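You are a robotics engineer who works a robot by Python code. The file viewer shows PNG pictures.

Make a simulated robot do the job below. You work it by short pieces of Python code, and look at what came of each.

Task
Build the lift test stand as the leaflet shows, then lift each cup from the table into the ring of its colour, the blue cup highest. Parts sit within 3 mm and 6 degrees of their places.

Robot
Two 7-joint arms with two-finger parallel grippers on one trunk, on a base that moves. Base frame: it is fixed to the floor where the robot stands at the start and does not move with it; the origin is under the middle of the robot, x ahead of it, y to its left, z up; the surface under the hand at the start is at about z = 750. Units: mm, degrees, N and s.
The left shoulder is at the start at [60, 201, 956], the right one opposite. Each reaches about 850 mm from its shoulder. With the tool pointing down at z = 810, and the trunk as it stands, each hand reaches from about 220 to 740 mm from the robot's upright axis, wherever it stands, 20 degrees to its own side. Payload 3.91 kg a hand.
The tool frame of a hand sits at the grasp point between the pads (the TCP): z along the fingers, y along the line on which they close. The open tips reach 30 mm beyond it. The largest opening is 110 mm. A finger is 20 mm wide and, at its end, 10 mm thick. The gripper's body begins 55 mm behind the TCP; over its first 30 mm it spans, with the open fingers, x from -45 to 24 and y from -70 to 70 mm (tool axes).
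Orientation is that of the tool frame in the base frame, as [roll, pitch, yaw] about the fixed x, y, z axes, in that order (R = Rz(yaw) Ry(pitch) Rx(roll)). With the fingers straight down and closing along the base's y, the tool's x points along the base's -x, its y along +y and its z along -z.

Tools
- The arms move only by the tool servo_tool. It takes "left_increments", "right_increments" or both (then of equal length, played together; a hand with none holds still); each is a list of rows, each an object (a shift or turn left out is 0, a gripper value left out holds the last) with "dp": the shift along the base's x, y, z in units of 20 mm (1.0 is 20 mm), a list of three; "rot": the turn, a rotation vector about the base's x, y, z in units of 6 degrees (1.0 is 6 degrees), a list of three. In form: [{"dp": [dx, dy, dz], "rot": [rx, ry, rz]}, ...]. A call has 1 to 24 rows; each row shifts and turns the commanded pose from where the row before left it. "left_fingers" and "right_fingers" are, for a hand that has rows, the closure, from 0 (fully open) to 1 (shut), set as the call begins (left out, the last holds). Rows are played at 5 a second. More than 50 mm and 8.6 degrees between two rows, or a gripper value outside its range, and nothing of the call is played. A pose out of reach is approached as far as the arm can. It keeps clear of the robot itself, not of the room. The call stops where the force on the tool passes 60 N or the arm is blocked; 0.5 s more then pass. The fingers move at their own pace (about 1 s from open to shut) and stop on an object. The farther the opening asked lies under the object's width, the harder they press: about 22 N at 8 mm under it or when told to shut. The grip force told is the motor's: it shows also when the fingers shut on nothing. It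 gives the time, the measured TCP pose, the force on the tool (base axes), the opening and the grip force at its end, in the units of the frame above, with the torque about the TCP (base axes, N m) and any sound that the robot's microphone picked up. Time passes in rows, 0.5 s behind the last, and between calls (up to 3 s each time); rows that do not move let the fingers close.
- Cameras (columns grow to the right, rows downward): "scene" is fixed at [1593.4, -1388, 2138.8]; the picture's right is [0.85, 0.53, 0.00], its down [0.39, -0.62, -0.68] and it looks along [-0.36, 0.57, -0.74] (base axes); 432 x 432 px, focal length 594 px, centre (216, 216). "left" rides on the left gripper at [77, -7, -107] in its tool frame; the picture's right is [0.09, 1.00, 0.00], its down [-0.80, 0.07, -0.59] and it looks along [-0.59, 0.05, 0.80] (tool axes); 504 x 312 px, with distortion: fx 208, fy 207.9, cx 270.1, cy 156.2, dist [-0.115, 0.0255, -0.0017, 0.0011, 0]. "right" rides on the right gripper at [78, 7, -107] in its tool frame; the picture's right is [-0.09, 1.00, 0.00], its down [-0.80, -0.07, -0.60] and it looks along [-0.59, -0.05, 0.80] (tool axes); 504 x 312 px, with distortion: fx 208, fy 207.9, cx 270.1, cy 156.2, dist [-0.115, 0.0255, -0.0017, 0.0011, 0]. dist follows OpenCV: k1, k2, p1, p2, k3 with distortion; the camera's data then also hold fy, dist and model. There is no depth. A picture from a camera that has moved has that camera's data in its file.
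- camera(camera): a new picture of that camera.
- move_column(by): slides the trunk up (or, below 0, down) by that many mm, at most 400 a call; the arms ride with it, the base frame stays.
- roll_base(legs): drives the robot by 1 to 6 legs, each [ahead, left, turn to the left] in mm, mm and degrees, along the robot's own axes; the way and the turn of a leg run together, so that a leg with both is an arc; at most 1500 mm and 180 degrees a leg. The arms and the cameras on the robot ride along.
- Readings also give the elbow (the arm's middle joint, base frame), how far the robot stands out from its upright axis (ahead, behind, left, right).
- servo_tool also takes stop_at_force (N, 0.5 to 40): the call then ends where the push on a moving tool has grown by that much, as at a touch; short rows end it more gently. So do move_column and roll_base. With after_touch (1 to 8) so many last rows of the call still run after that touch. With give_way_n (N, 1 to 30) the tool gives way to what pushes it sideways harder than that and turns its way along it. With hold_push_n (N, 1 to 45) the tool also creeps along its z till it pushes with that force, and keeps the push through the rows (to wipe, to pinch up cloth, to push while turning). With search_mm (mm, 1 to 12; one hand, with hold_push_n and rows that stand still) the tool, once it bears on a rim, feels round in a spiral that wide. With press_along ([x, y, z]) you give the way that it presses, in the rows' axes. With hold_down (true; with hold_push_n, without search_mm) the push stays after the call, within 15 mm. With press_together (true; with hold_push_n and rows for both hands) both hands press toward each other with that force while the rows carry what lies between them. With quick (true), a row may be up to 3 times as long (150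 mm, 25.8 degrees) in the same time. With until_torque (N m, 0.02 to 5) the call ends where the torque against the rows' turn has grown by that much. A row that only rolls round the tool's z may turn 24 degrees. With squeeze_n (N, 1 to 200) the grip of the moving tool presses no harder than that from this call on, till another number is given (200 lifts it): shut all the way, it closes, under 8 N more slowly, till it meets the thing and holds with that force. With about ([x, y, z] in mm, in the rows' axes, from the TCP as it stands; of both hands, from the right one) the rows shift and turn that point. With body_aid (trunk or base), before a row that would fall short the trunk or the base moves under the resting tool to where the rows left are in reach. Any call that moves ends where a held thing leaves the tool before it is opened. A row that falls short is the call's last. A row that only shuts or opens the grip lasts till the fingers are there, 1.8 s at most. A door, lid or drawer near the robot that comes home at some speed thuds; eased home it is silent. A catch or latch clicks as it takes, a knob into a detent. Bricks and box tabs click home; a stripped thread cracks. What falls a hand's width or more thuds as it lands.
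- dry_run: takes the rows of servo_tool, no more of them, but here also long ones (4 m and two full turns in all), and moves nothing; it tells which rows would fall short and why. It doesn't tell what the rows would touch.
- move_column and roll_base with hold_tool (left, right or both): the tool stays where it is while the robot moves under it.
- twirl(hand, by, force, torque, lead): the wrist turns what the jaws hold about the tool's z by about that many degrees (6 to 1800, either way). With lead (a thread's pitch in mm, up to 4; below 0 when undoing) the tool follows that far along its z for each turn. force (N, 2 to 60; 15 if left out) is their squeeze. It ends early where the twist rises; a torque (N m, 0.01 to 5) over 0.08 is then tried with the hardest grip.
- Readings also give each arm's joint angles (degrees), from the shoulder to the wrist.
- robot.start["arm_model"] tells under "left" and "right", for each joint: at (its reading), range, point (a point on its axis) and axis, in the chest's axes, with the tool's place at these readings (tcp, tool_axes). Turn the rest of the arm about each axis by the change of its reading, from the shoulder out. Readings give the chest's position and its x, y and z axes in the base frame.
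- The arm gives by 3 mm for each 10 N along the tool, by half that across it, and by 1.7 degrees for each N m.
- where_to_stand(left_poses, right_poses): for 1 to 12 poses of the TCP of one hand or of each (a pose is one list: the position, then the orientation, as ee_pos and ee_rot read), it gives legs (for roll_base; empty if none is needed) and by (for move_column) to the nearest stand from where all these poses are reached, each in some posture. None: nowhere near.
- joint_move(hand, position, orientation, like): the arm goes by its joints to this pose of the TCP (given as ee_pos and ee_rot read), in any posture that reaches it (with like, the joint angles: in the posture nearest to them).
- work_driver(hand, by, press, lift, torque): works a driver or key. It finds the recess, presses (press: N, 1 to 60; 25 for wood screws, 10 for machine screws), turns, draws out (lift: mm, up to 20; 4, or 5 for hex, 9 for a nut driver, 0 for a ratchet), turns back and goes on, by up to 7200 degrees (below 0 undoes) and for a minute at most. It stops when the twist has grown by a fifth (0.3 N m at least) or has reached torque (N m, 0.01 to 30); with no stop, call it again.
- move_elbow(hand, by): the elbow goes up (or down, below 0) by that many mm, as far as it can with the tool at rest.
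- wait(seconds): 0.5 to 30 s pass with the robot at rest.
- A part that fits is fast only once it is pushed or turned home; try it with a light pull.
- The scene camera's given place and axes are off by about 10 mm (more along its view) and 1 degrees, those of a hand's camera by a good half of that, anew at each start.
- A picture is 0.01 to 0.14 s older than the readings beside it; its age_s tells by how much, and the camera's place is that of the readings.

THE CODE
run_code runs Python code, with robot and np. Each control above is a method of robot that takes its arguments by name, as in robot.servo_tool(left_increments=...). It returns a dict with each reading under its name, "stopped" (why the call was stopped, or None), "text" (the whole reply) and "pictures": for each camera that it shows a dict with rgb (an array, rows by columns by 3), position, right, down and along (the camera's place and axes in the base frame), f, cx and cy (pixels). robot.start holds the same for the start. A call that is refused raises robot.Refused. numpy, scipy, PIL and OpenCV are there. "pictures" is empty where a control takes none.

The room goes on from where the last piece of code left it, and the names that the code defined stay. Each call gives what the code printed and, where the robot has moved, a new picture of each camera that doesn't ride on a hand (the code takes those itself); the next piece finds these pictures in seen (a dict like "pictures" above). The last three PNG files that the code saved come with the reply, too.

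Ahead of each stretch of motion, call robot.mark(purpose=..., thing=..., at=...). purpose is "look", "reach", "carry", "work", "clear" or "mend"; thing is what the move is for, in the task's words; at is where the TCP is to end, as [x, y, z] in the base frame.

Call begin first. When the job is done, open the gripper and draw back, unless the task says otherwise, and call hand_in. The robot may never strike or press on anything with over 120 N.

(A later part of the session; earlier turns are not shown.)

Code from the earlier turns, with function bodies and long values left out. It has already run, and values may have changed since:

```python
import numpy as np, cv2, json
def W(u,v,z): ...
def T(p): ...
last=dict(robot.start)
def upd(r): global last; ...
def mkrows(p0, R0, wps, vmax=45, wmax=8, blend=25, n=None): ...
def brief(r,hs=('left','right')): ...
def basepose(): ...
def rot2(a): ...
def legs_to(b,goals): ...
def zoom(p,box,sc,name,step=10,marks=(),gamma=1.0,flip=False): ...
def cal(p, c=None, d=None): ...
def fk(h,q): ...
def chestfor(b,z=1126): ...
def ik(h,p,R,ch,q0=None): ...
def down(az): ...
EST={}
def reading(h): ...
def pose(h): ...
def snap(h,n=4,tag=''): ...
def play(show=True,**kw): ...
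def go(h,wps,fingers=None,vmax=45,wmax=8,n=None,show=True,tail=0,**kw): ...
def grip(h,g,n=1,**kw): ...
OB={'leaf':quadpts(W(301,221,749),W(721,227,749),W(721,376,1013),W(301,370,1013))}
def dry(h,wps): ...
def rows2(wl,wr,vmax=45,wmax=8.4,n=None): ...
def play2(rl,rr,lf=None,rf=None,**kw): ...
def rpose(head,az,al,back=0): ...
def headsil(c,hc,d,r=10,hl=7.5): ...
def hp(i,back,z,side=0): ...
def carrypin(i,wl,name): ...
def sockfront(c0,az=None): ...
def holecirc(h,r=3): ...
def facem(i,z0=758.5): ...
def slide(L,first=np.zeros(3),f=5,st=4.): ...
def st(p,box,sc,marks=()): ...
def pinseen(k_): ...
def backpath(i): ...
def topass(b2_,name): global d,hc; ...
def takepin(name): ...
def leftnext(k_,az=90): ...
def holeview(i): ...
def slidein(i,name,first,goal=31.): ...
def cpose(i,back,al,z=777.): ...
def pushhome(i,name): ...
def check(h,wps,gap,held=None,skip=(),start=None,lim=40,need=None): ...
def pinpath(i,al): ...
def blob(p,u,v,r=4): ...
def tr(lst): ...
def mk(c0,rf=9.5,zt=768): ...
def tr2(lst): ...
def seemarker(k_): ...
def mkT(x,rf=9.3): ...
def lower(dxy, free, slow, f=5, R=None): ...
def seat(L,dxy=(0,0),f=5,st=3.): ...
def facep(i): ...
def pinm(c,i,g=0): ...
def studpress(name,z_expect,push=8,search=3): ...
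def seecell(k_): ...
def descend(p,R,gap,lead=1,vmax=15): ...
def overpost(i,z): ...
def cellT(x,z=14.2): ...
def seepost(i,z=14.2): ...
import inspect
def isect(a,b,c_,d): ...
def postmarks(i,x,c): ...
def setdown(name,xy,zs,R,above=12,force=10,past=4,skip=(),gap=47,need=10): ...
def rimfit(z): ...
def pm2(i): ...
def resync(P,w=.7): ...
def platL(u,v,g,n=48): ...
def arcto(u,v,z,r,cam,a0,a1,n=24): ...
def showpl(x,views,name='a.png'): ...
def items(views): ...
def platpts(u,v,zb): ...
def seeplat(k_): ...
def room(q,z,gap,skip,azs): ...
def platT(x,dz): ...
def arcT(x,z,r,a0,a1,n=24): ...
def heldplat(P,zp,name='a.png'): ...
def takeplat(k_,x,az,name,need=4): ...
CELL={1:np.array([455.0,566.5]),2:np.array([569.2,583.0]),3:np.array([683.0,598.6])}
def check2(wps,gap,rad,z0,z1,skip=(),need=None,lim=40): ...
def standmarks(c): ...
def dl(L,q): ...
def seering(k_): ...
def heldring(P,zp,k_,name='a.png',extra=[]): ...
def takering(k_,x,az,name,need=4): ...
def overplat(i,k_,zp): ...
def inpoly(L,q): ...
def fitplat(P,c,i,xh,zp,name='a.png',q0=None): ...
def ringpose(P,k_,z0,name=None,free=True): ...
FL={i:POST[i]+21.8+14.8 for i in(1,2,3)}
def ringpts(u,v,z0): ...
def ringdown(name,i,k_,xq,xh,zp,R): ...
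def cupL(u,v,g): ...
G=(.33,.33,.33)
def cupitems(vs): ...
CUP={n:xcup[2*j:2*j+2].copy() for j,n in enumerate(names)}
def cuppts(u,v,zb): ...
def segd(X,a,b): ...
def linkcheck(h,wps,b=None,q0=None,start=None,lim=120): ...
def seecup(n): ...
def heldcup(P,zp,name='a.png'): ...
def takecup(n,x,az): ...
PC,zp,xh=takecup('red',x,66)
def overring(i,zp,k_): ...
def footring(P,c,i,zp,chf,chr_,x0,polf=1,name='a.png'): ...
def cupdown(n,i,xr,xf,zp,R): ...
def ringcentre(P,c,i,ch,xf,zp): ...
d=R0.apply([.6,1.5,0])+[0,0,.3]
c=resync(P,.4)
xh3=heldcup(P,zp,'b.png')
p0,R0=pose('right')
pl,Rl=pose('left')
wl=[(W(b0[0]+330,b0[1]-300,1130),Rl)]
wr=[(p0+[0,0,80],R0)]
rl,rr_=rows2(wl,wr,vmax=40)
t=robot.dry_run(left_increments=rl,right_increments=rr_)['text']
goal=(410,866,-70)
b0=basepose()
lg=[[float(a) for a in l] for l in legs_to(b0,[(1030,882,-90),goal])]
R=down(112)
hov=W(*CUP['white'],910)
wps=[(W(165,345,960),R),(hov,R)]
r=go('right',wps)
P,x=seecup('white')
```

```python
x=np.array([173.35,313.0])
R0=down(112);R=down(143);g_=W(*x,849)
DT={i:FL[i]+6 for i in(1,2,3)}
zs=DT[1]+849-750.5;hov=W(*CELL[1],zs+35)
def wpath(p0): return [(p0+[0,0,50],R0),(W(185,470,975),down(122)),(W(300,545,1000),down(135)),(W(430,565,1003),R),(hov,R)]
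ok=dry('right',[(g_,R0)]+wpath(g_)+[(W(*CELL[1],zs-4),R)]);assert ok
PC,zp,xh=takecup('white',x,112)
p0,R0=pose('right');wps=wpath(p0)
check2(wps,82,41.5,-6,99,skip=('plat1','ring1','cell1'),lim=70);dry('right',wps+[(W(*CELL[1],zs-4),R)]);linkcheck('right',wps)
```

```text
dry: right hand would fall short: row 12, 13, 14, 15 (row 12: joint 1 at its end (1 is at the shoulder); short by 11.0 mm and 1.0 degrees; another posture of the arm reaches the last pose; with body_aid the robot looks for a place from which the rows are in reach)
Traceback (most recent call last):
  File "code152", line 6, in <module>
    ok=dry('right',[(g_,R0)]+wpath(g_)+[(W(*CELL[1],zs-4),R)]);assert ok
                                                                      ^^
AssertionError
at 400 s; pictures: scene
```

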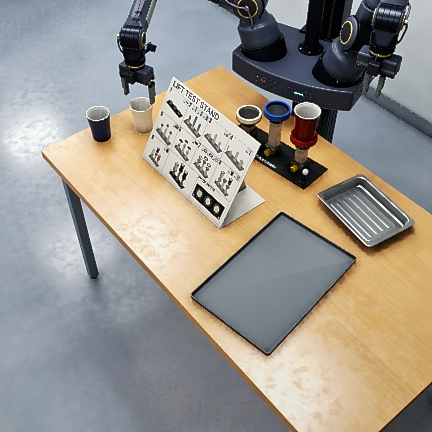

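```python
def dryq(wps,start=None):
    t=robot.dry_run(right_increments=mkrows(*pose('right'),wps,n=24))['text'];return t[:150]
end=[(W(430,565,1003),R),(hov,R),(W(*CELL[1],zs-4),R)]
for via in ((185,470,975),(150,540,1020),(200,560,1050),(230,580,1080),(120,580,1050),(170,600,1100),(250,520,1100),(230,480,1150)):
    wp=[(g_,R0),(g_+[0,0,50],R0),(W(*via),down(122)),(W(320,560,max(1005,via[2]-20)),down(135))]+end
    print(via,dryq(wp),'| on to s2:',dryq(wp[:-2]+[(W(*CELL[2],1080),R)])[:60])
# what a joint move from here to the upright-elbow posture would sweep
ch=chestfor(basepose());q0=np.array(last['right_joint angles'])
q1,e=ik('right',W(*x,910),down(112),ch);print(q1.round(),e)
for t in np.linspace(0,1,11):
    a,Rm,pts=fk('right',q0+(q1-q0)*t);print(round(t,1),T(ch[0]+ch[1]@a).round(),(ch[1]@Rm)[:,2].round(2),T(ch[0]+ch[1]@pts[3]).round())
```

```text
(185, 470, 975) right hand would fall short: row 19, 20, 21, 22 (row 19: joint 1 at its end (1 is at the shoulder); short by 28.0 mm and 3.0 degrees; another posture  | on to s2: right hand would fall short: row 16, 17, 18, 19, 20, 21, 22,
(150, 540, 1020) every row is in reach | on to s2: every row is in reach
(200, 560, 1050) every row is in reach | on to s2: every row is in reach
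(230, 580, 1080) every row is in reach | on to s2: every row is in reach
(120, 580, 1050) every row is in reach | on to s2: every row is in reach
(170, 600, 1100) every row is in reach | on to s2: every row is in reach
(250, 520, 1100) every row is in reach | on to s2: every row is in reach
(230, 480, 1150) every row is in reach | on to s2: every row is in reach
[ 22.  37.  -8.  95. -20.  40. -16.] 0.0007892196053407135
0.0 [171. 317. 913.] [-0. -0. -1.] [ -22.  549. 1198.]
0.1 [103. 308. 992.] [-0.03 -0.16 -0.99] [ -44.  614. 1247.]
0.2 [  54.  314. 1073.] [-0.12 -0.28 -0.95] [ -39.  673. 1298.]
0.3 [  31.  326. 1146.] [-0.24 -0.36 -0.9 ] [ -11.  717. 1347.]
0.4 [  35.  333. 1200.] [-0.34 -0.39 -0.86] [  32.  739. 1390.]
0.5 [  58.  328. 1224.] [-0.4  -0.38 -0.83] [  82.  737. 1423.]
0.6 [  89.  312. 1213.] [-0.43 -0.34 -0.84] [ 129.  712. 1443.]
0.7 [ 118.  294. 1166.] [-0.4  -0.27 -0.87] [ 164.  668. 1446.]
0.8 [ 140.  283. 1092.] [-0.32 -0.18 -0.93] [ 181.  614. 1431.]
0.9 [ 156.  289. 1001.] [-0.19 -0.08 -0.98] [ 177.  559. 1400.]
1.0 [173. 313. 910.] [-0. -0. -1.] [ 152.  513. 1353.]
at 400 s; pictures: scene
```

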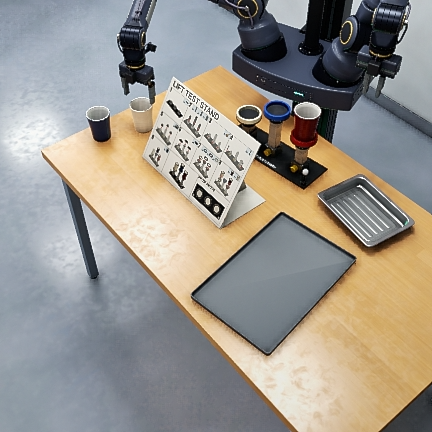

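```python
PC,zp,xh=takecup('white',x,112)
b=basepose()
cp=[(170,y_) for y_ in np.linspace(-225,225,46)]+[(x_,s_*225) for x_ in np.linspace(0,170,18) for s_ in(-1,1)]
OB['chest']=np.array([W(*(b[:2]+rot2(b[2])@np.array(q)),z) for q in cp for z in np.linspace(875,1000,9)])
p0,R0=pose('right');zs=DT[1]+zp-750.5;hov=W(*CELL[1],zs+35)
def wpath(via): return [(p0+[0,0,50],R0),(W(*via),down(122)),(W(335,535,via[2]-25),down(135)),(W(440,562,1012),R),(hov,R)]
for via in((200,500,1040),(200,520,1060),(210,500,1080),(210,510,1100),(230,500,1120)):
    wps=wpath(via);n=len(mkrows(p0,R0,wps,36,8))
    t=robot.dry_run(right_increments=mkrows(p0,R0,wps,36,8)+[{'dp':[0,0,-2]}])['text']
    print(via,n,t[:70],'|',dryq(wps[:-1]+[(W(*CELL[2],1085),R)])[:50])
check2(wpath((210,510,1100)),82,41.5,-6,99,skip=('plat1','ring1','cell1'),lim=70)
```

```text
clearance {('leaf', 'body'): (51, [173.0, 313.0, 854.0]), ('leaf', 'fing'): (64, [172.0, 312.0, 890.0])}
dry: every row is in reach
  off [ 1.2 -0.1 -0.2]t 401.6 stopped: None
  right [488.5, -123.2, 848.8] [179.9, -0.1, 92.8] uvz [174.5 313.3 848.8] F [0.2, 0.6, -0.8] M [0.0, -0.01, -0.01] gap 96.2 g 0.1 
    q [-110.3, -64.9, -116.4, 95.2, -85.3, 70.0, 19.6] elb [ -21.  531. 1164.]
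  | right joints allow a turn about the tool's z of: [150.0, -190.0]
  | stops so far: 1
  off [-1.5 -0.3  0.5]t 402.7 stopped: None
  right [486.1, -123.4, 849.5] [179.8, -0.2, 92.8] uvz [172.3 312.4 849.5] F [0.1, -0.9, 0.0] M [-0.07, 0.01, 0.01] gap 80.7 g 22.1 
    q [-110.2, -65.0, -116.4, 95.0, -85.1, 70.1, 19.2] elb [ -18.  533. 1162.]
  | right joints allow a turn about the tool's z of: [150.0, -190.0]
  | stops so far: 1
[173.61201823 312.30982173 848.75094493]
fit [-0.6  -0.45 38.24] n [34, 29] med 0.31
(200, 500, 1040) 18 right hand would fall short: row 14, 15, 16, 17, 18 (row 14: joint 1 a | right hand would fall short: row 16, 17, 18, 19, 2
(200, 520, 1060) 18 every row is in reach | every row is in reach
(210, 500, 1080) 18 every row is in reach | every row is in reach
(210, 510, 1100) 19 every row is in reach | every row is in reach
(230, 500, 1120) 19 every row is in reach | every row is in reach
clearance {('ring2', 'fing'): (38, [455.0, 566.0, 990.0]), ('leaf', 'body'): (41, [183.0, 365.0, 952.0]), ('plat2', 'fing'): (45, [455.0, 566.0, 990.0]), ('leaf', 'fing'): (62, [183.0, 365.0, 952.0]), ('cell2', 'fing'): (69, [455.0, 566.0, 990.0])}
held {'post1': (68, [455.0, 566.0, 990.0]), 'post2': (58, [455.0, 566.0, 990.0]), 'cell2': (50, [455.0, 566.0, 990.0]), 'plat2': (30, [455.0, 566.0, 990.0]), 'ring2': (32, [455.0, 566.0, 990.0])}
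at 403 s; pictures: scene, a.png
```

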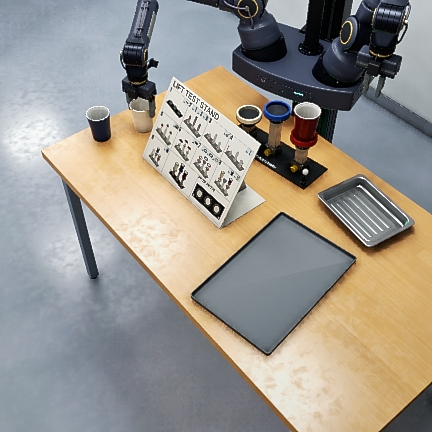

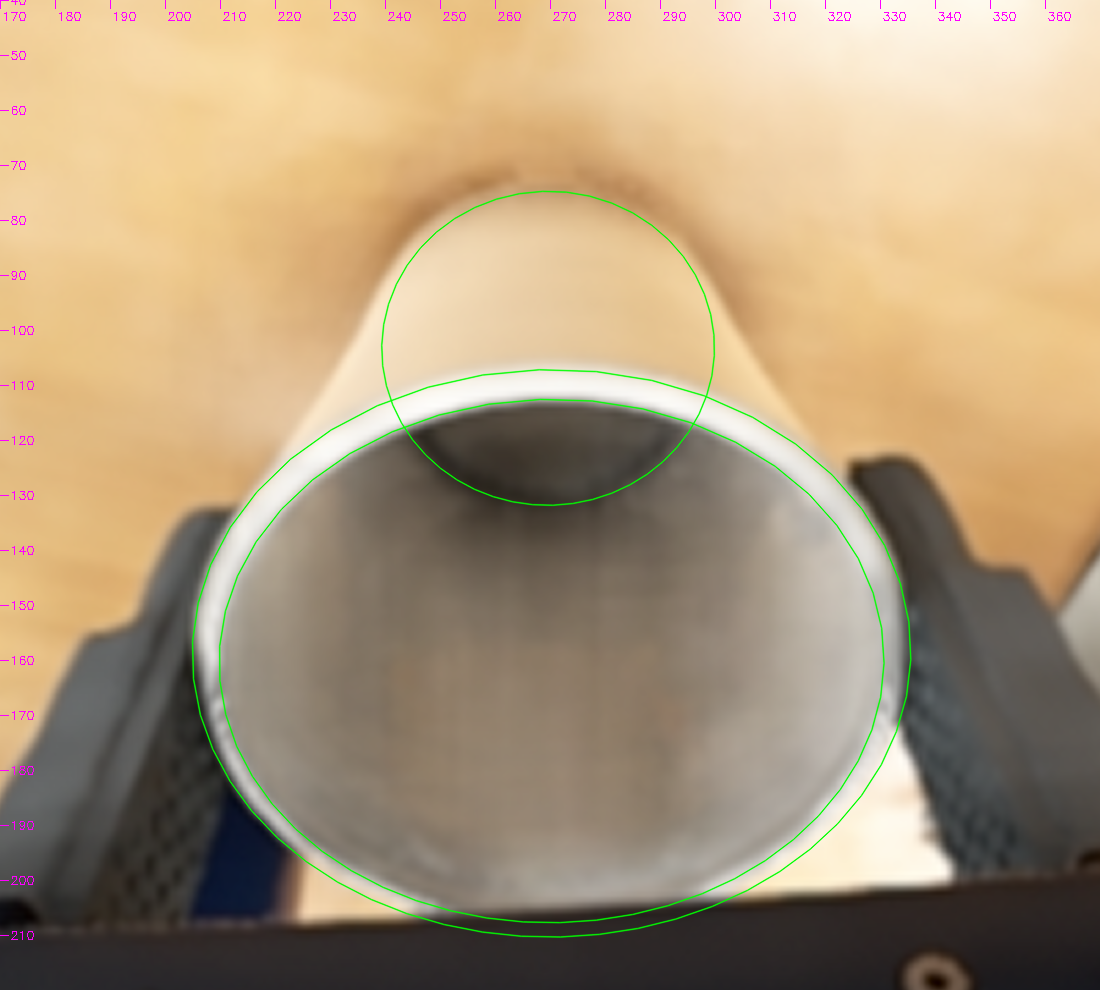

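```python
wps=wpath((195,515,1100))
check2(wps,82,41.5,-6,99,skip=('plat1','ring1','cell1'),lim=50,need=25)
t=robot.dry_run(right_increments=mkrows(p0,R0,wps,36,8)+[{'dp':[0,0,-2]}])['text'];assert t.startswith('every row'),t
robot.mark(purpose='carry',thing='white cup',at=W(*CELL[1],zs).tolist())
r=go('right',wps,vmax=36)
P,c,xh2=overring(1,zp,'rw')
```

```text
clearance {('ring2', 'fing'): (38, [455.0, 566.0, 990.0]), ('plat2', 'fing'): (45, [455.0, 566.0, 990.0]), ('leaf', 'body'): (46, [179.0, 366.0, 952.0])}
held {'plat2': (30, [455.0, 566.0, 990.0]), 'ring2': (32, [455.0, 566.0, 990.0])}
  off [1.3 0.6 0.8]t 408.1 stopped: None
  right [838.3, 23.3, 991.2] [-179.9, 0.0, 123.6] uvz [456.  567.5 991.2] F [0.0, -0.8, -2.0] M [0.0, 0.0, -0.01] gap 80.7 g 21.4 
    q [-69.9, 34.4, -43.5, 128.5, 9.6, 35.9, -11.5] elb [ 334.  706. 1450.]
  | right joints allow a turn about the tool's z of: [230.0, -230.0]
  | stops so far: 1
[456.3406154  566.8328518  991.47521956] [456.68382687 566.79149253 991.76385284]
fit [-0.61 -0.25 38.22] n [29, 29] med 0.2
at 408 s; pictures: scene, b.png, a.png, c.png
```

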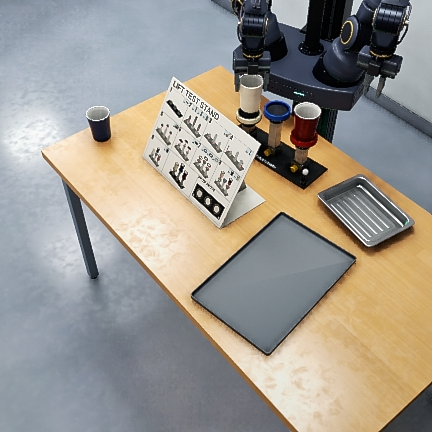

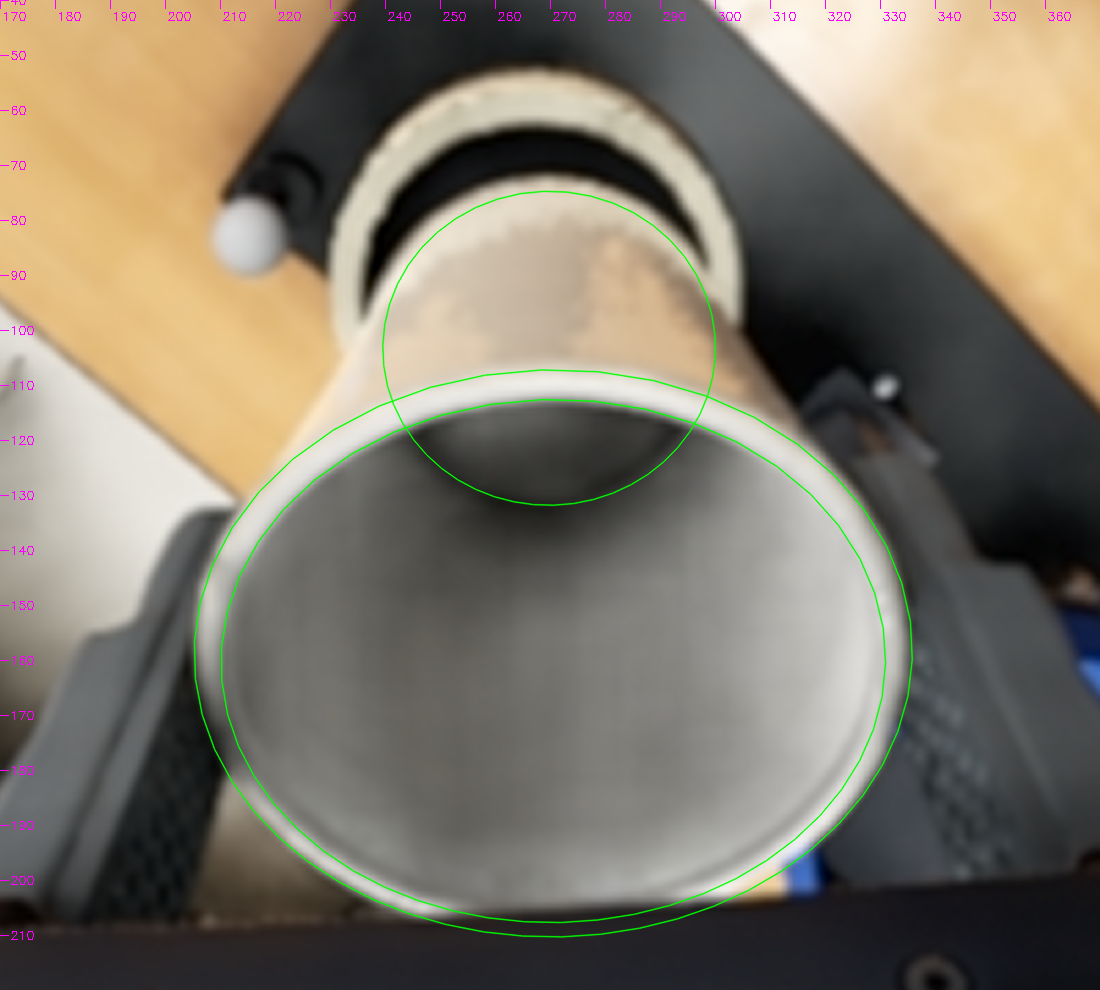

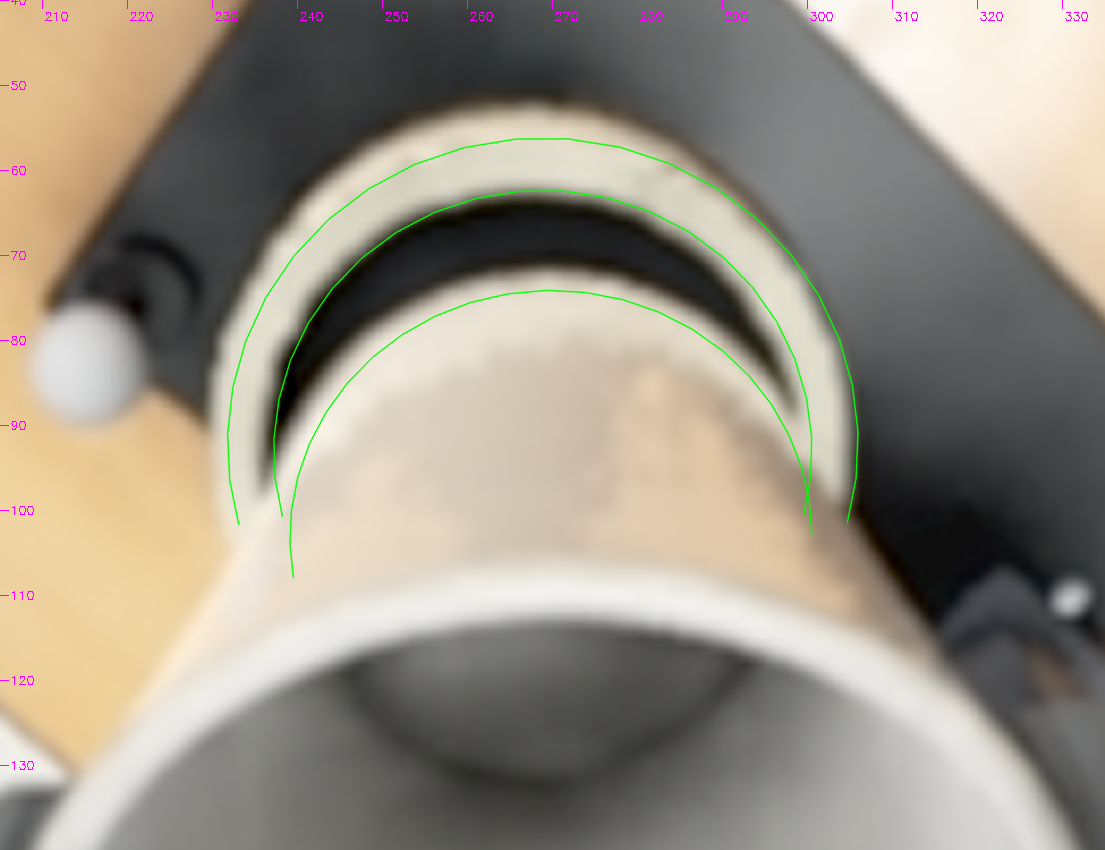

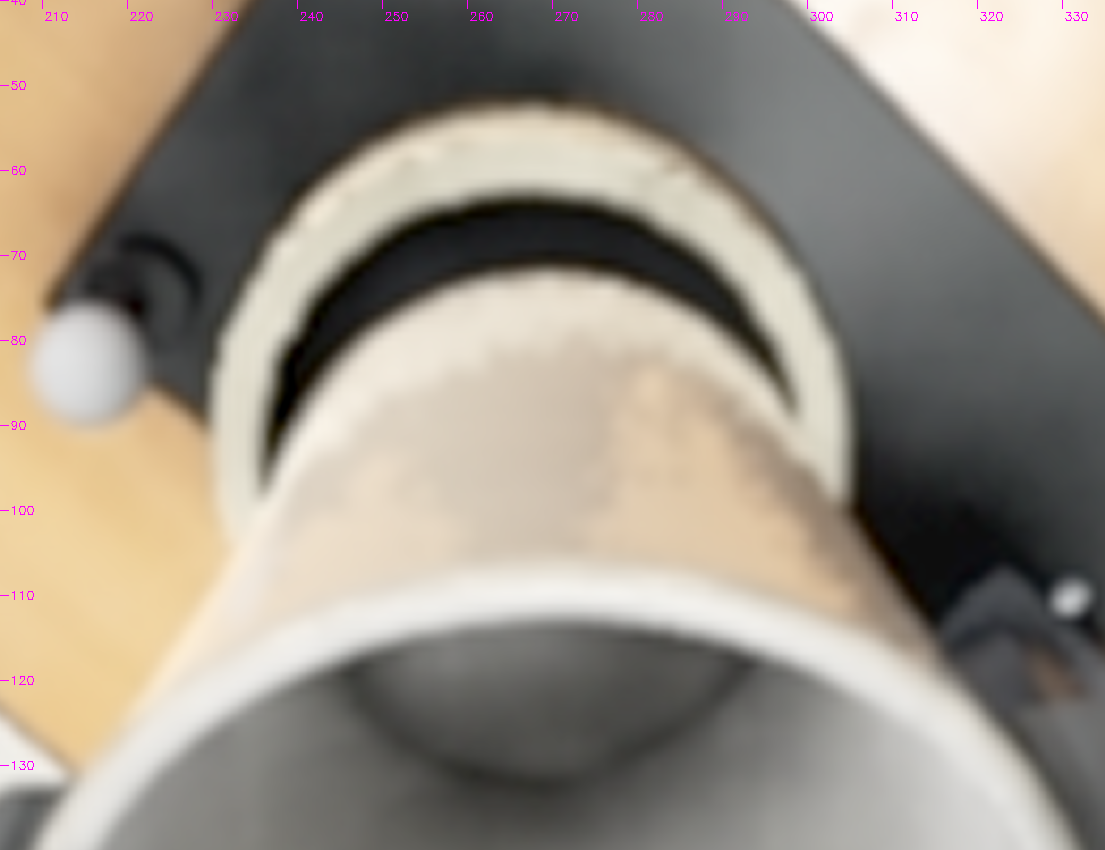

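```python
xf,xr=footring(P,c,1,zp,G,G,[1,-.3,32.8],name='c.png')
assert np.linalg.norm(xr-CELL[1])<3 and abs(xf[0])<3 and abs(xf[1])<2
xfu=[xf[0]+(xf[2]-33.1),xf[1]];print(xfu)
r,PS=cupdown('white',1,xr,xfu,zp,down(143))
xr2=ringcentre(PS,cal(PS),1,G,xfu,zp)
```

```text
fit [ 0.52 -0.76 32.96] n [30] med 0.07
fit [453.74 565.2 ] n [30] med 0.1
foot [455.5 566.5 894.2] ring [453.7 565.2] model [455.  566.5]
[np.float64(0.38232062105306275), np.float64(-0.7623312119898237)]
clearance {}
held {'plat2': (29, [456.0, 567.0, 991.0])}
  off [0.5 1.2 0.5]t 409.2 stopped: None
  right [836.7, 23.2, 972.9] [-179.9, 0.0, 123.6] uvz [454.5 566.9 972.9] F [0.2, 0.4, -3.1] M [0.01, -0.02, 0.0] gap 80.7 g 22.1 
    q [-66.3, 37.2, -40.6, 129.4, 11.3, 31.7, -13.3] elb [ 351.  694. 1442.]
  | right joints allow a turn about the tool's z of: [240.0, -230.0]
  | stops so far: 1
  off [0.1 0.9 5.9]t 411.0 stopped: stopped in row 6 (right hand): the force on the tool changed by as much as was asked; the commanded pose now lies on the row's line, as far along as the tool got
  right [836.5, 23.2, 956.8] [-180.0, 0.0, 123.6] uvz [454.4 566.8 956.8] F [0.2, -0.5, -1.6] M [0.0, -0.03, -0.02] gap 80.7 g 21.6 
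    q [-63.1, 39.6, -37.9, 130.0, 12.7, 27.9, -14.7] elb [ 361.  682. 1435.]
  | right joints allow a turn about the tool's z of: [240.0, -230.0]
  | stops so far: 1
  | stopped in row 6 (right hand): the force on the tool changed by as much as was asked; the commanded pose now lies on the row's line, as far along as the tool got
z 956.8 955.8 955.0 expected 955.4
fit [-0.71 -0.25 38.28] n [29, 29] med 0.27
fit [452.75 566.51] n [30] med 0.09
ring in tool [ 0.74 -0.82 88.67] foot [np.float64(0.38232062105306275), np.float64(-0.7623312119898237)]
at 411 s; pictures: scene, c.png, b.png, a.png
```

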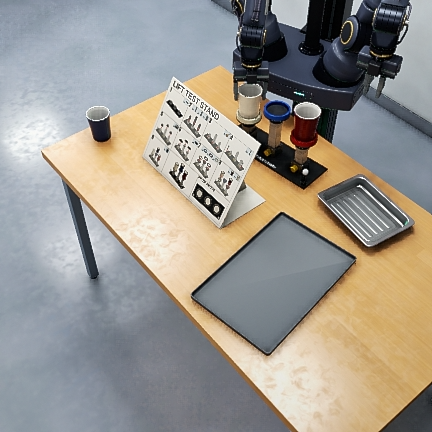

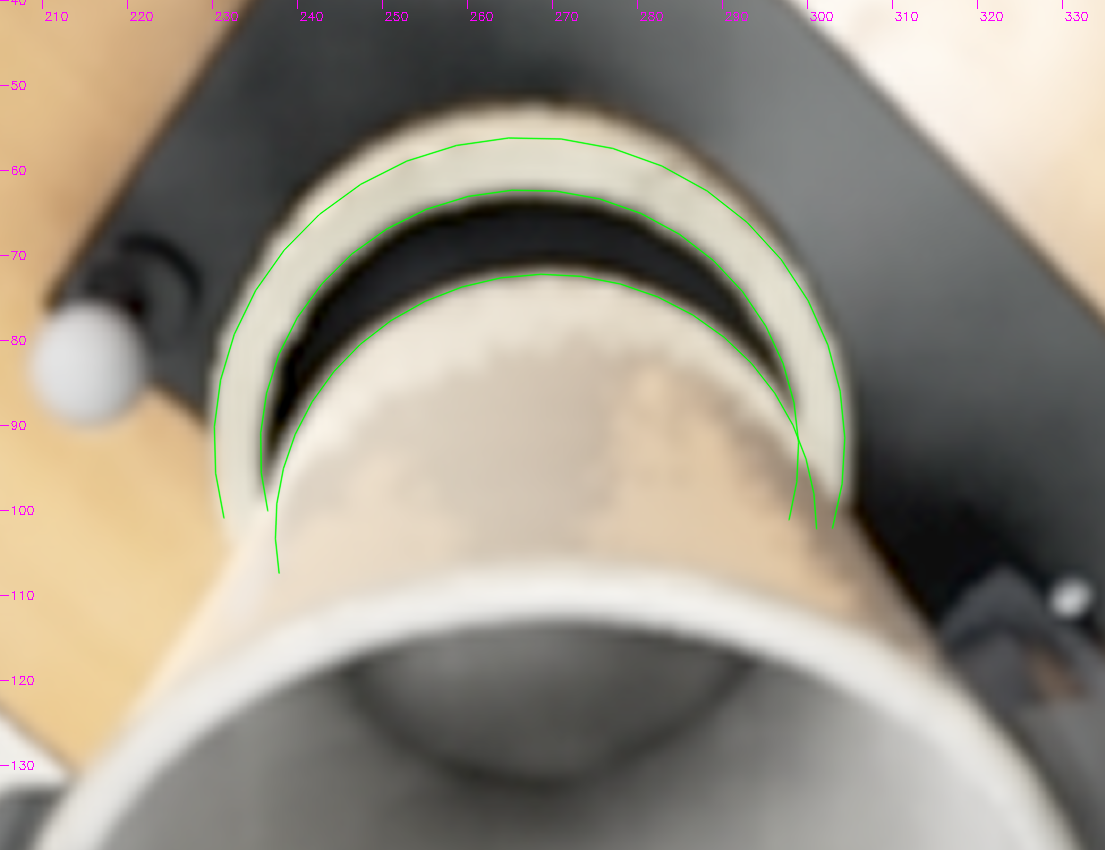

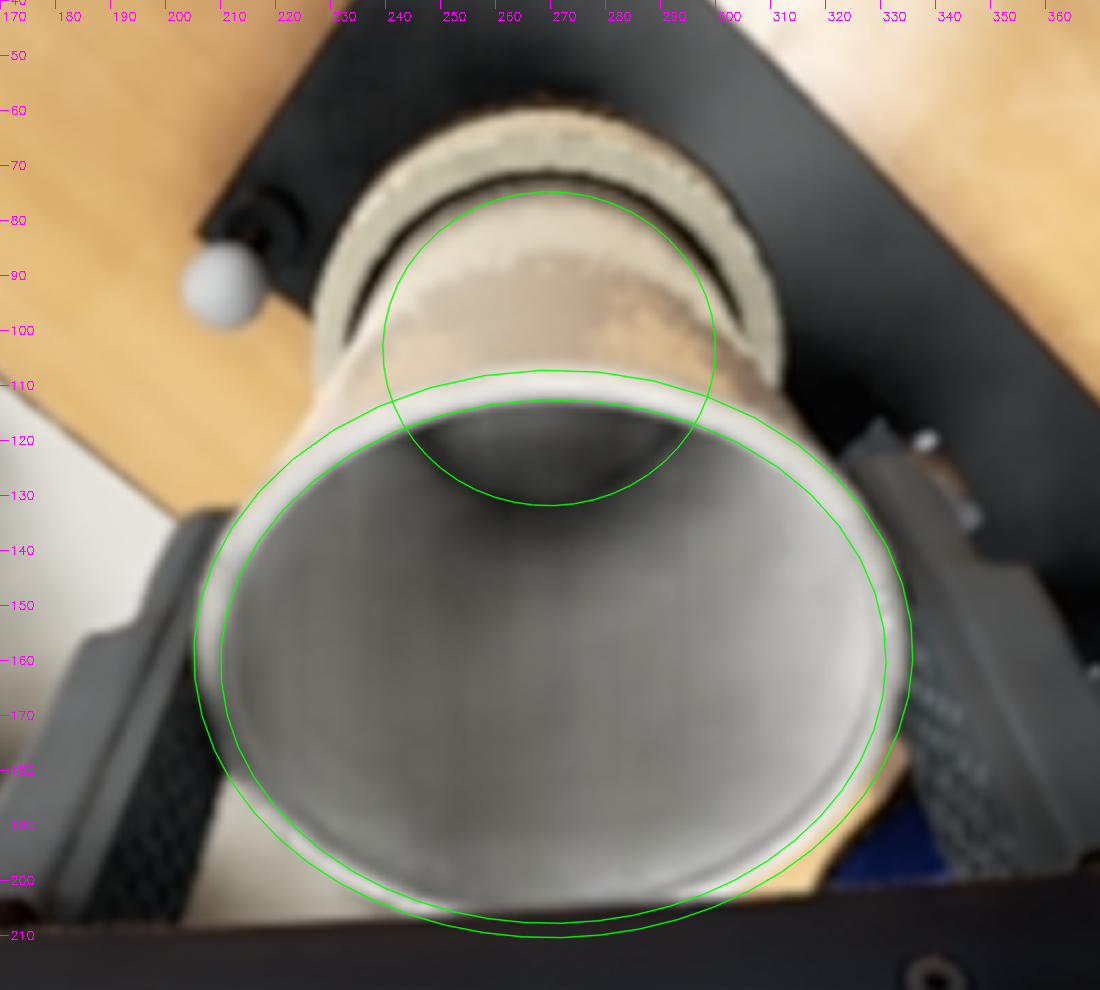

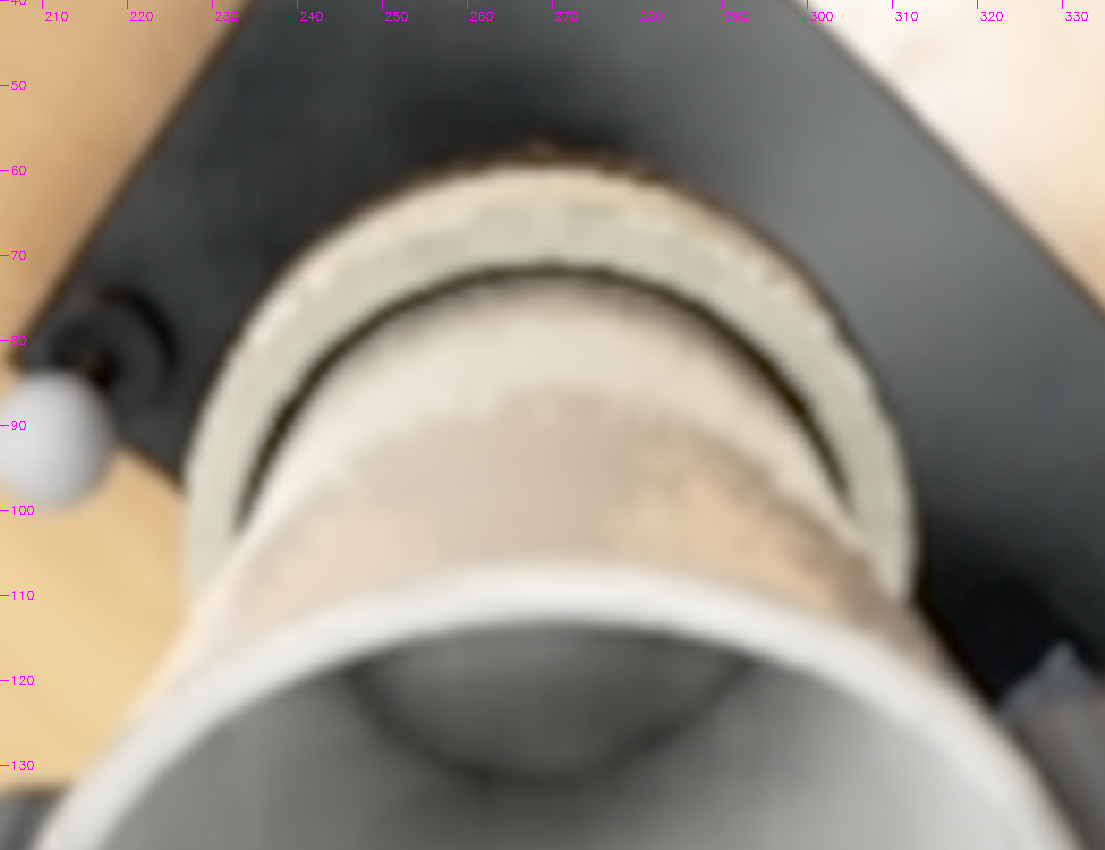

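```python
OB['whiteS']=cuppts(*CELL[1],DT[1])
p0,R0=pose('right');R=down(105)
hov=W(*CUP['blue'],910)
wps=[(p0+[0,0,60],R0),(W(330,535,1025),down(135)),(W(175,465,1000),down(120)),(W(128,210,945),R),(hov,R)]
check('right',wps,96,skip=('whiteS',),need=12,lim=60);linkcheck('right',wps)
g_=W(*CUP['blue'],849)
back=[(g_,R),(g_+[0,0,50],R),(W(170,465,1030),down(120)),(W(330,530,1100),down(135)),(W(500,572,1100),down(143)),(W(*CELL[2],1072),down(143)),(W(*CELL[2],1032),down(143))]
print(dryq(wps+back));assert dry('right',wps+[(g_,R)])
robot.mark(purpose='clear',thing='white cup',at=(p0+[0,0,60]).tolist())
grip('right',96)
PW=snap('right',12);c=resync(PW,.4);xh3=heldcup(PW,zp,None);ringcentre(PW,c,1,G,xh3,zp);zoom(PW,(170,40,370,220),5,'c.png',gamma=.7)
p0,R0=pose('right');wps[0]=(p0+[0,0,60],R0)
robot.mark(purpose='reach',thing='blue cup',at=g_.tolist())
r=go('right',wps)
P,x=seecup('blue')
```

```text
clearance {('blue', 'fing'): (27, [122.0, 168.0, 910.0]), ('ring2', 'fing'): (31, [454.0, 567.0, 956.0]), ('plat2', 'fing'): (33, [454.0, 567.0, 963.0]), ('cell2', 'fing'): (53, [454.0, 567.0, 956.0]), ('ring1', 'fing'): (59, [454.0, 567.0, 956.0])}
links {'chest': (63, [454.0, 567.0, 978.0])} ik err 0.0 elbow min 49 max 135
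every row is in reach
dry: every row is in reach
  off [ 0.8 -0.1  0.5]t 411.8 stopped: None
  right [836.7, 23.2, 956.3] [-180.0, 0.0, 123.6] uvz [454.5 566.9 956.3] F [-0.1, -0.5, -0.2] M [0.0, -0.01, 0.01] gap 95.7 g 0.1 
    q [-63.0, 39.8, -37.8, 129.9, 12.7, 27.9, -14.7] elb [ 363.  682. 1438.]
  | right joints allow a turn about the tool's z of: [240.0, -230.0]
  | stops so far: 1
fit [-0.87 -0.58 38.4 ] n [36, 29] med 0.26
fit [452.54 566.49] n [30] med 0.09
ring in tool [ 0.8  -0.93 88.01] foot [-0.86735793 -0.57758643 38.40286756]
  off [0.8 1.5 1.2]t 416.1 stopped: None
  right [392.1, -241.5, 911.2] [-179.8, 0.2, 85.6] uvz [122.8 169.8 911.2] F [0.1, -0.9, -0.3] M [0.0, 0.02, 0.06] gap 95.7 g 0.1 
    q [13.3, 61.3, -43.6, 52.4, 23.3, 63.2, -37.4] elb [ 231.  430. 1256.]
  | right joints allow a turn about the tool's z of: [220.0, -150.0]
  | stops so far: 1
fit [121.05 169.8  853.99] n [48, 36] med 0.3
model [122.5 168.1] tcp [122.4 168.5 911. ]
at 416 s; pictures: scene, c.png, a.png, b.png
```

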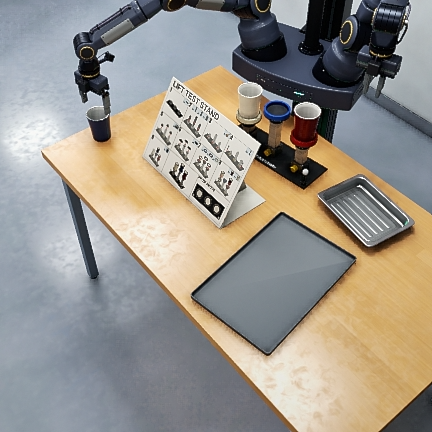

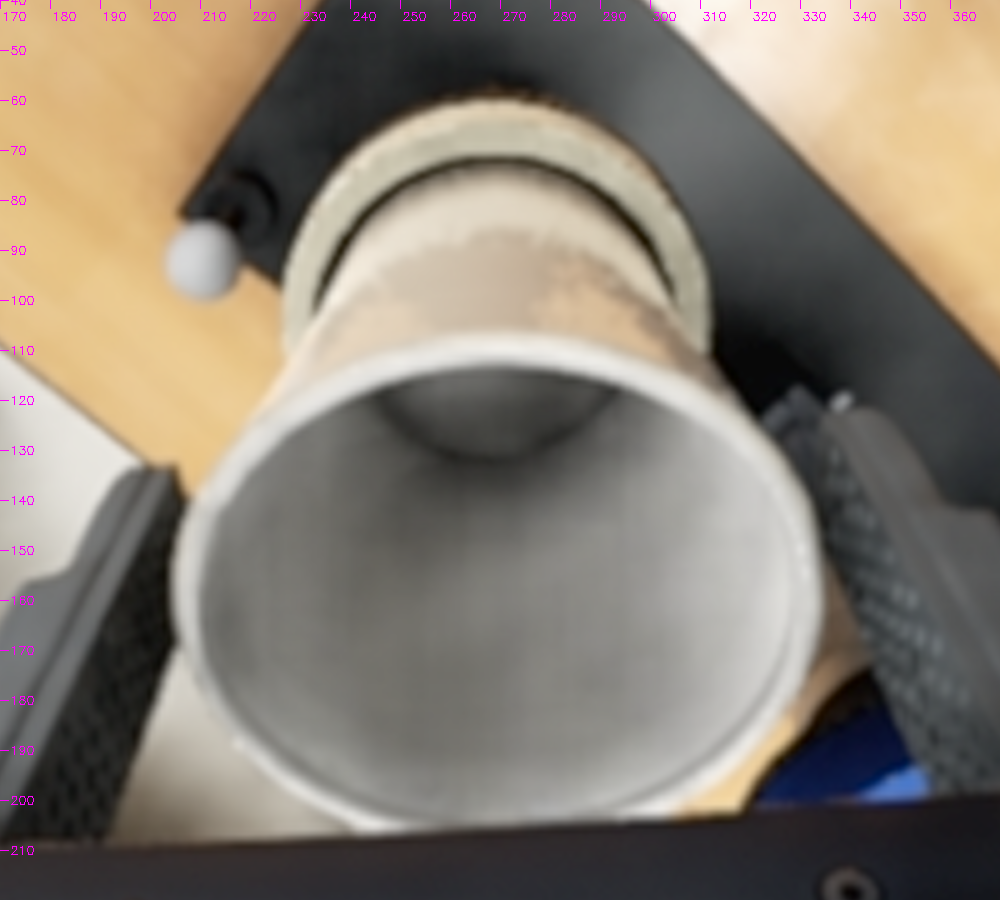

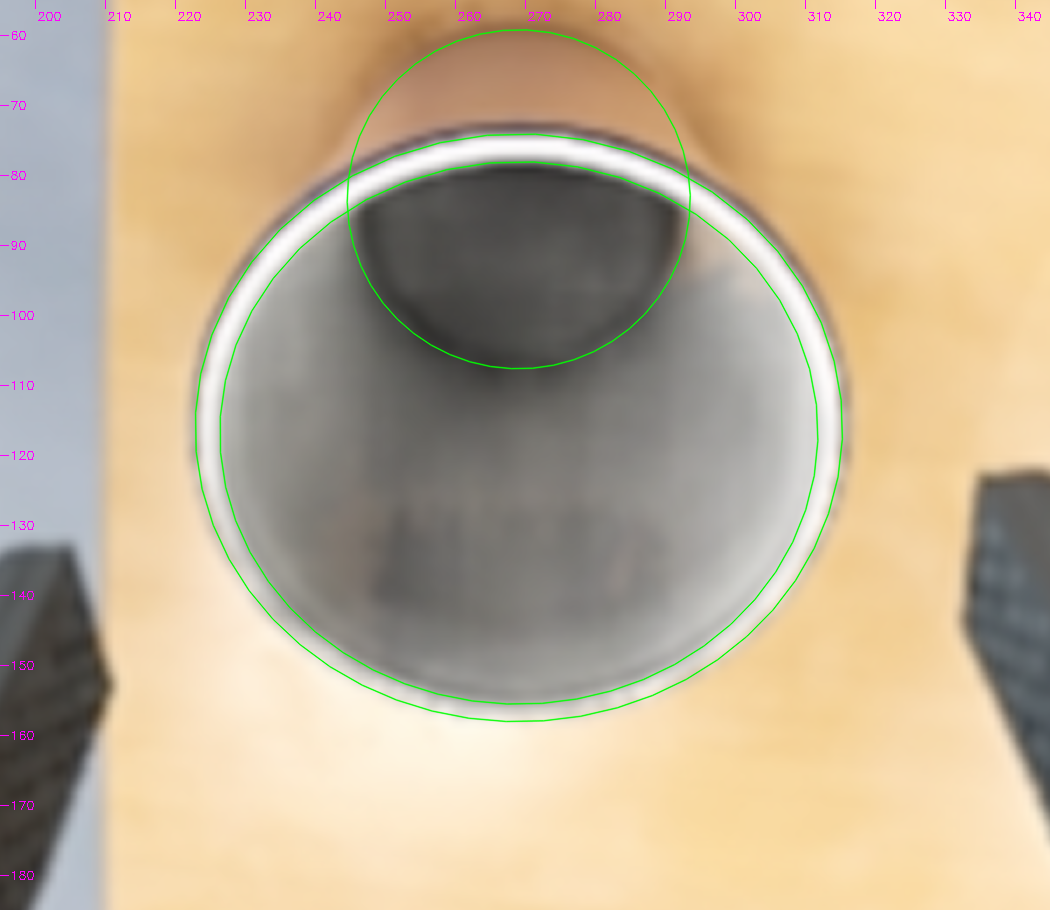

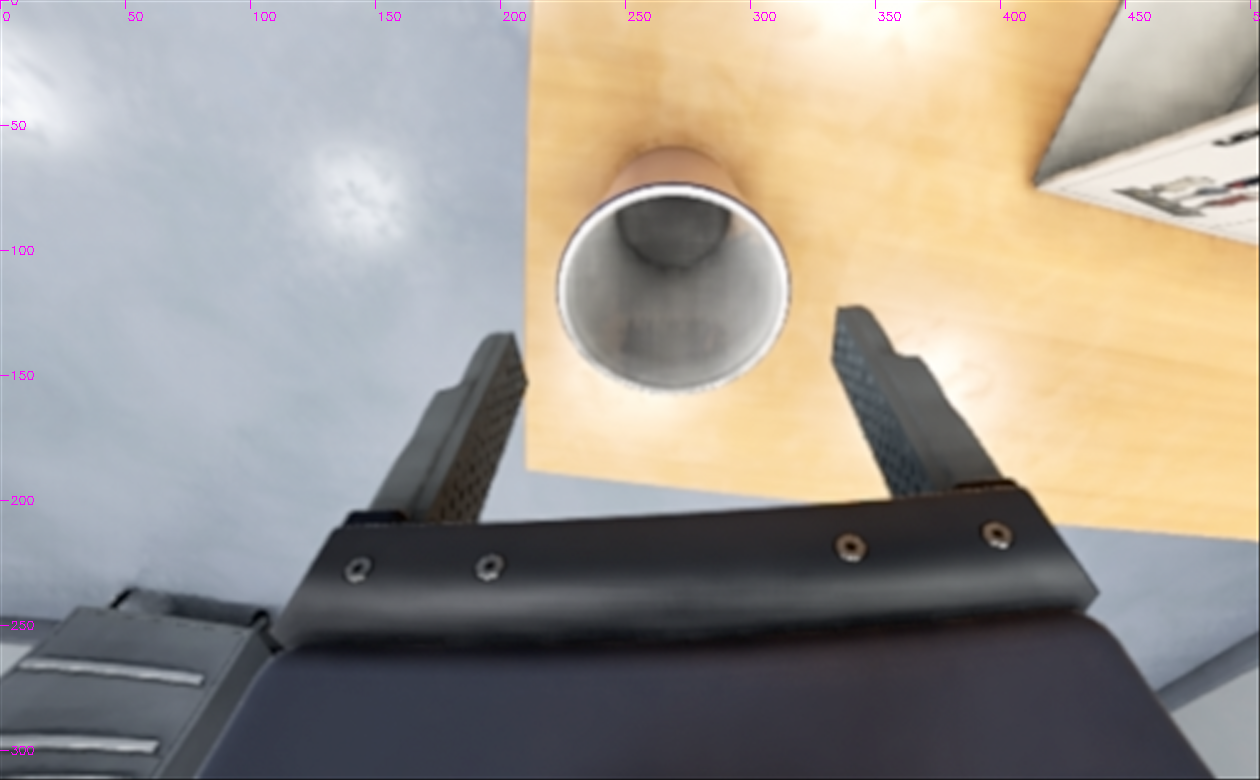

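```python
PC,zp,xh=takecup('blue',x,105)
assert 79<last['right_finger_gap']<83 and np.abs(xh[:2]).max()<2.5
p0,R0=pose('right');R=down(143);zs=DT[2]+zp-750;hov=W(*CELL[2],zs+35)
wps=[(p0+[0,0,50],R0),(W(170,455,1035),down(120)),(W(330,530,1100),down(135)),(W(535,578,1100),R),(hov,R)]
check2(wps,82,41.5,-6,99,skip=('plat2','ring2','cell2'),lim=60,need=25)
rows=mkrows(p0,R0,wps,38,8);print(len(rows));assert len(rows)<=23
t=robot.dry_run(right_increments=rows+[{'dp':[0,0,-2]}])['text'];assert t.startswith('every row'),t
linkcheck('right',wps)
robot.mark(purpose='carry',thing='blue cup',at=W(*CELL[2],zs).tolist())
r=go('right',wps,vmax=38)
P,c,xh2=overring(2,zp,'rb')
```

```text
clearance {}
dry: every row is in reach
  off [ 0.  -2.2 -1. ]t 417.5 stopped: None
  right [390.5, -243.1, 848.0] [-179.9, -0.1, 85.8] uvz [121.8 167.7 848. ] F [0.1, -0.2, -1.1] M [-0.01, -0.01, 0.03] gap 95.7 g 0.0 
    q [16.7, 67.4, -41.2, 50.7, 24.2, 58.3, -37.6] elb [ 224.  417. 1220.]
  | right joints allow a turn about the tool's z of: [220.0, -150.0]
  | stops so far: 1
  off [ 0.1 -1.7 -0.8]t 418.7 stopped: None
  right [390.6, -243.2, 848.0] [-179.9, -0.2, 85.8] uvz [121.9 167.7 848. ] F [0.1, -0.6, 0.9] M [-0.03, 0.05, 0.01] gap 81.0 g 21.9 
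    q [16.7, 67.4, -41.2, 50.6, 24.1, 58.4, -37.5] elb [ 223.  416. 1221.]
  | right joints allow a turn about the tool's z of: [220.0, -150.0]
  | stops so far: 1
[121.63803778 169.04662441 848.62169772]
fit [-1.57 -0.22 38.05] n [40, 30] med 0.46
clearance {('redS', 'fing'): (55, [569.0, 583.0, 1071.0])}
held {'redS': (33, [569.0, 583.0, 1071.0]), 'whiteS': (31, [553.0, 581.0, 1084.0])}
23
links {'chest': (63, [320.0, 525.0, 1096.0])} ik err 0.0 elbow min 49 max 127
  off [-0.5 -0.   0.9]t 424.3 stopped: None
  right [949.7, 0.4, 1071.6] [179.9, -0.2, 123.6] uvz [ 568.7  582.8 1071.6] F [0.5, 0.2, -2.5] M [0.01, 0.01, -0.01] gap 81.0 g 22.4 
    q [-71.0, 35.5, -30.5, 106.0, 3.3, 56.7, 8.1] elb [ 337.  708. 1451.]
  | right joints allow a turn about the tool's z of: [110.0, -240.0]
  | stops so far: 1
[ 569.08327161  581.71744275 1071.23103403] [ 569.12323818  581.25628033 1071.27540636]
fit [-0.98 -0.56 37.65] n [30, 30] med 0.46
at 424 s; pictures: scene, b.png, a.png, c.png
```

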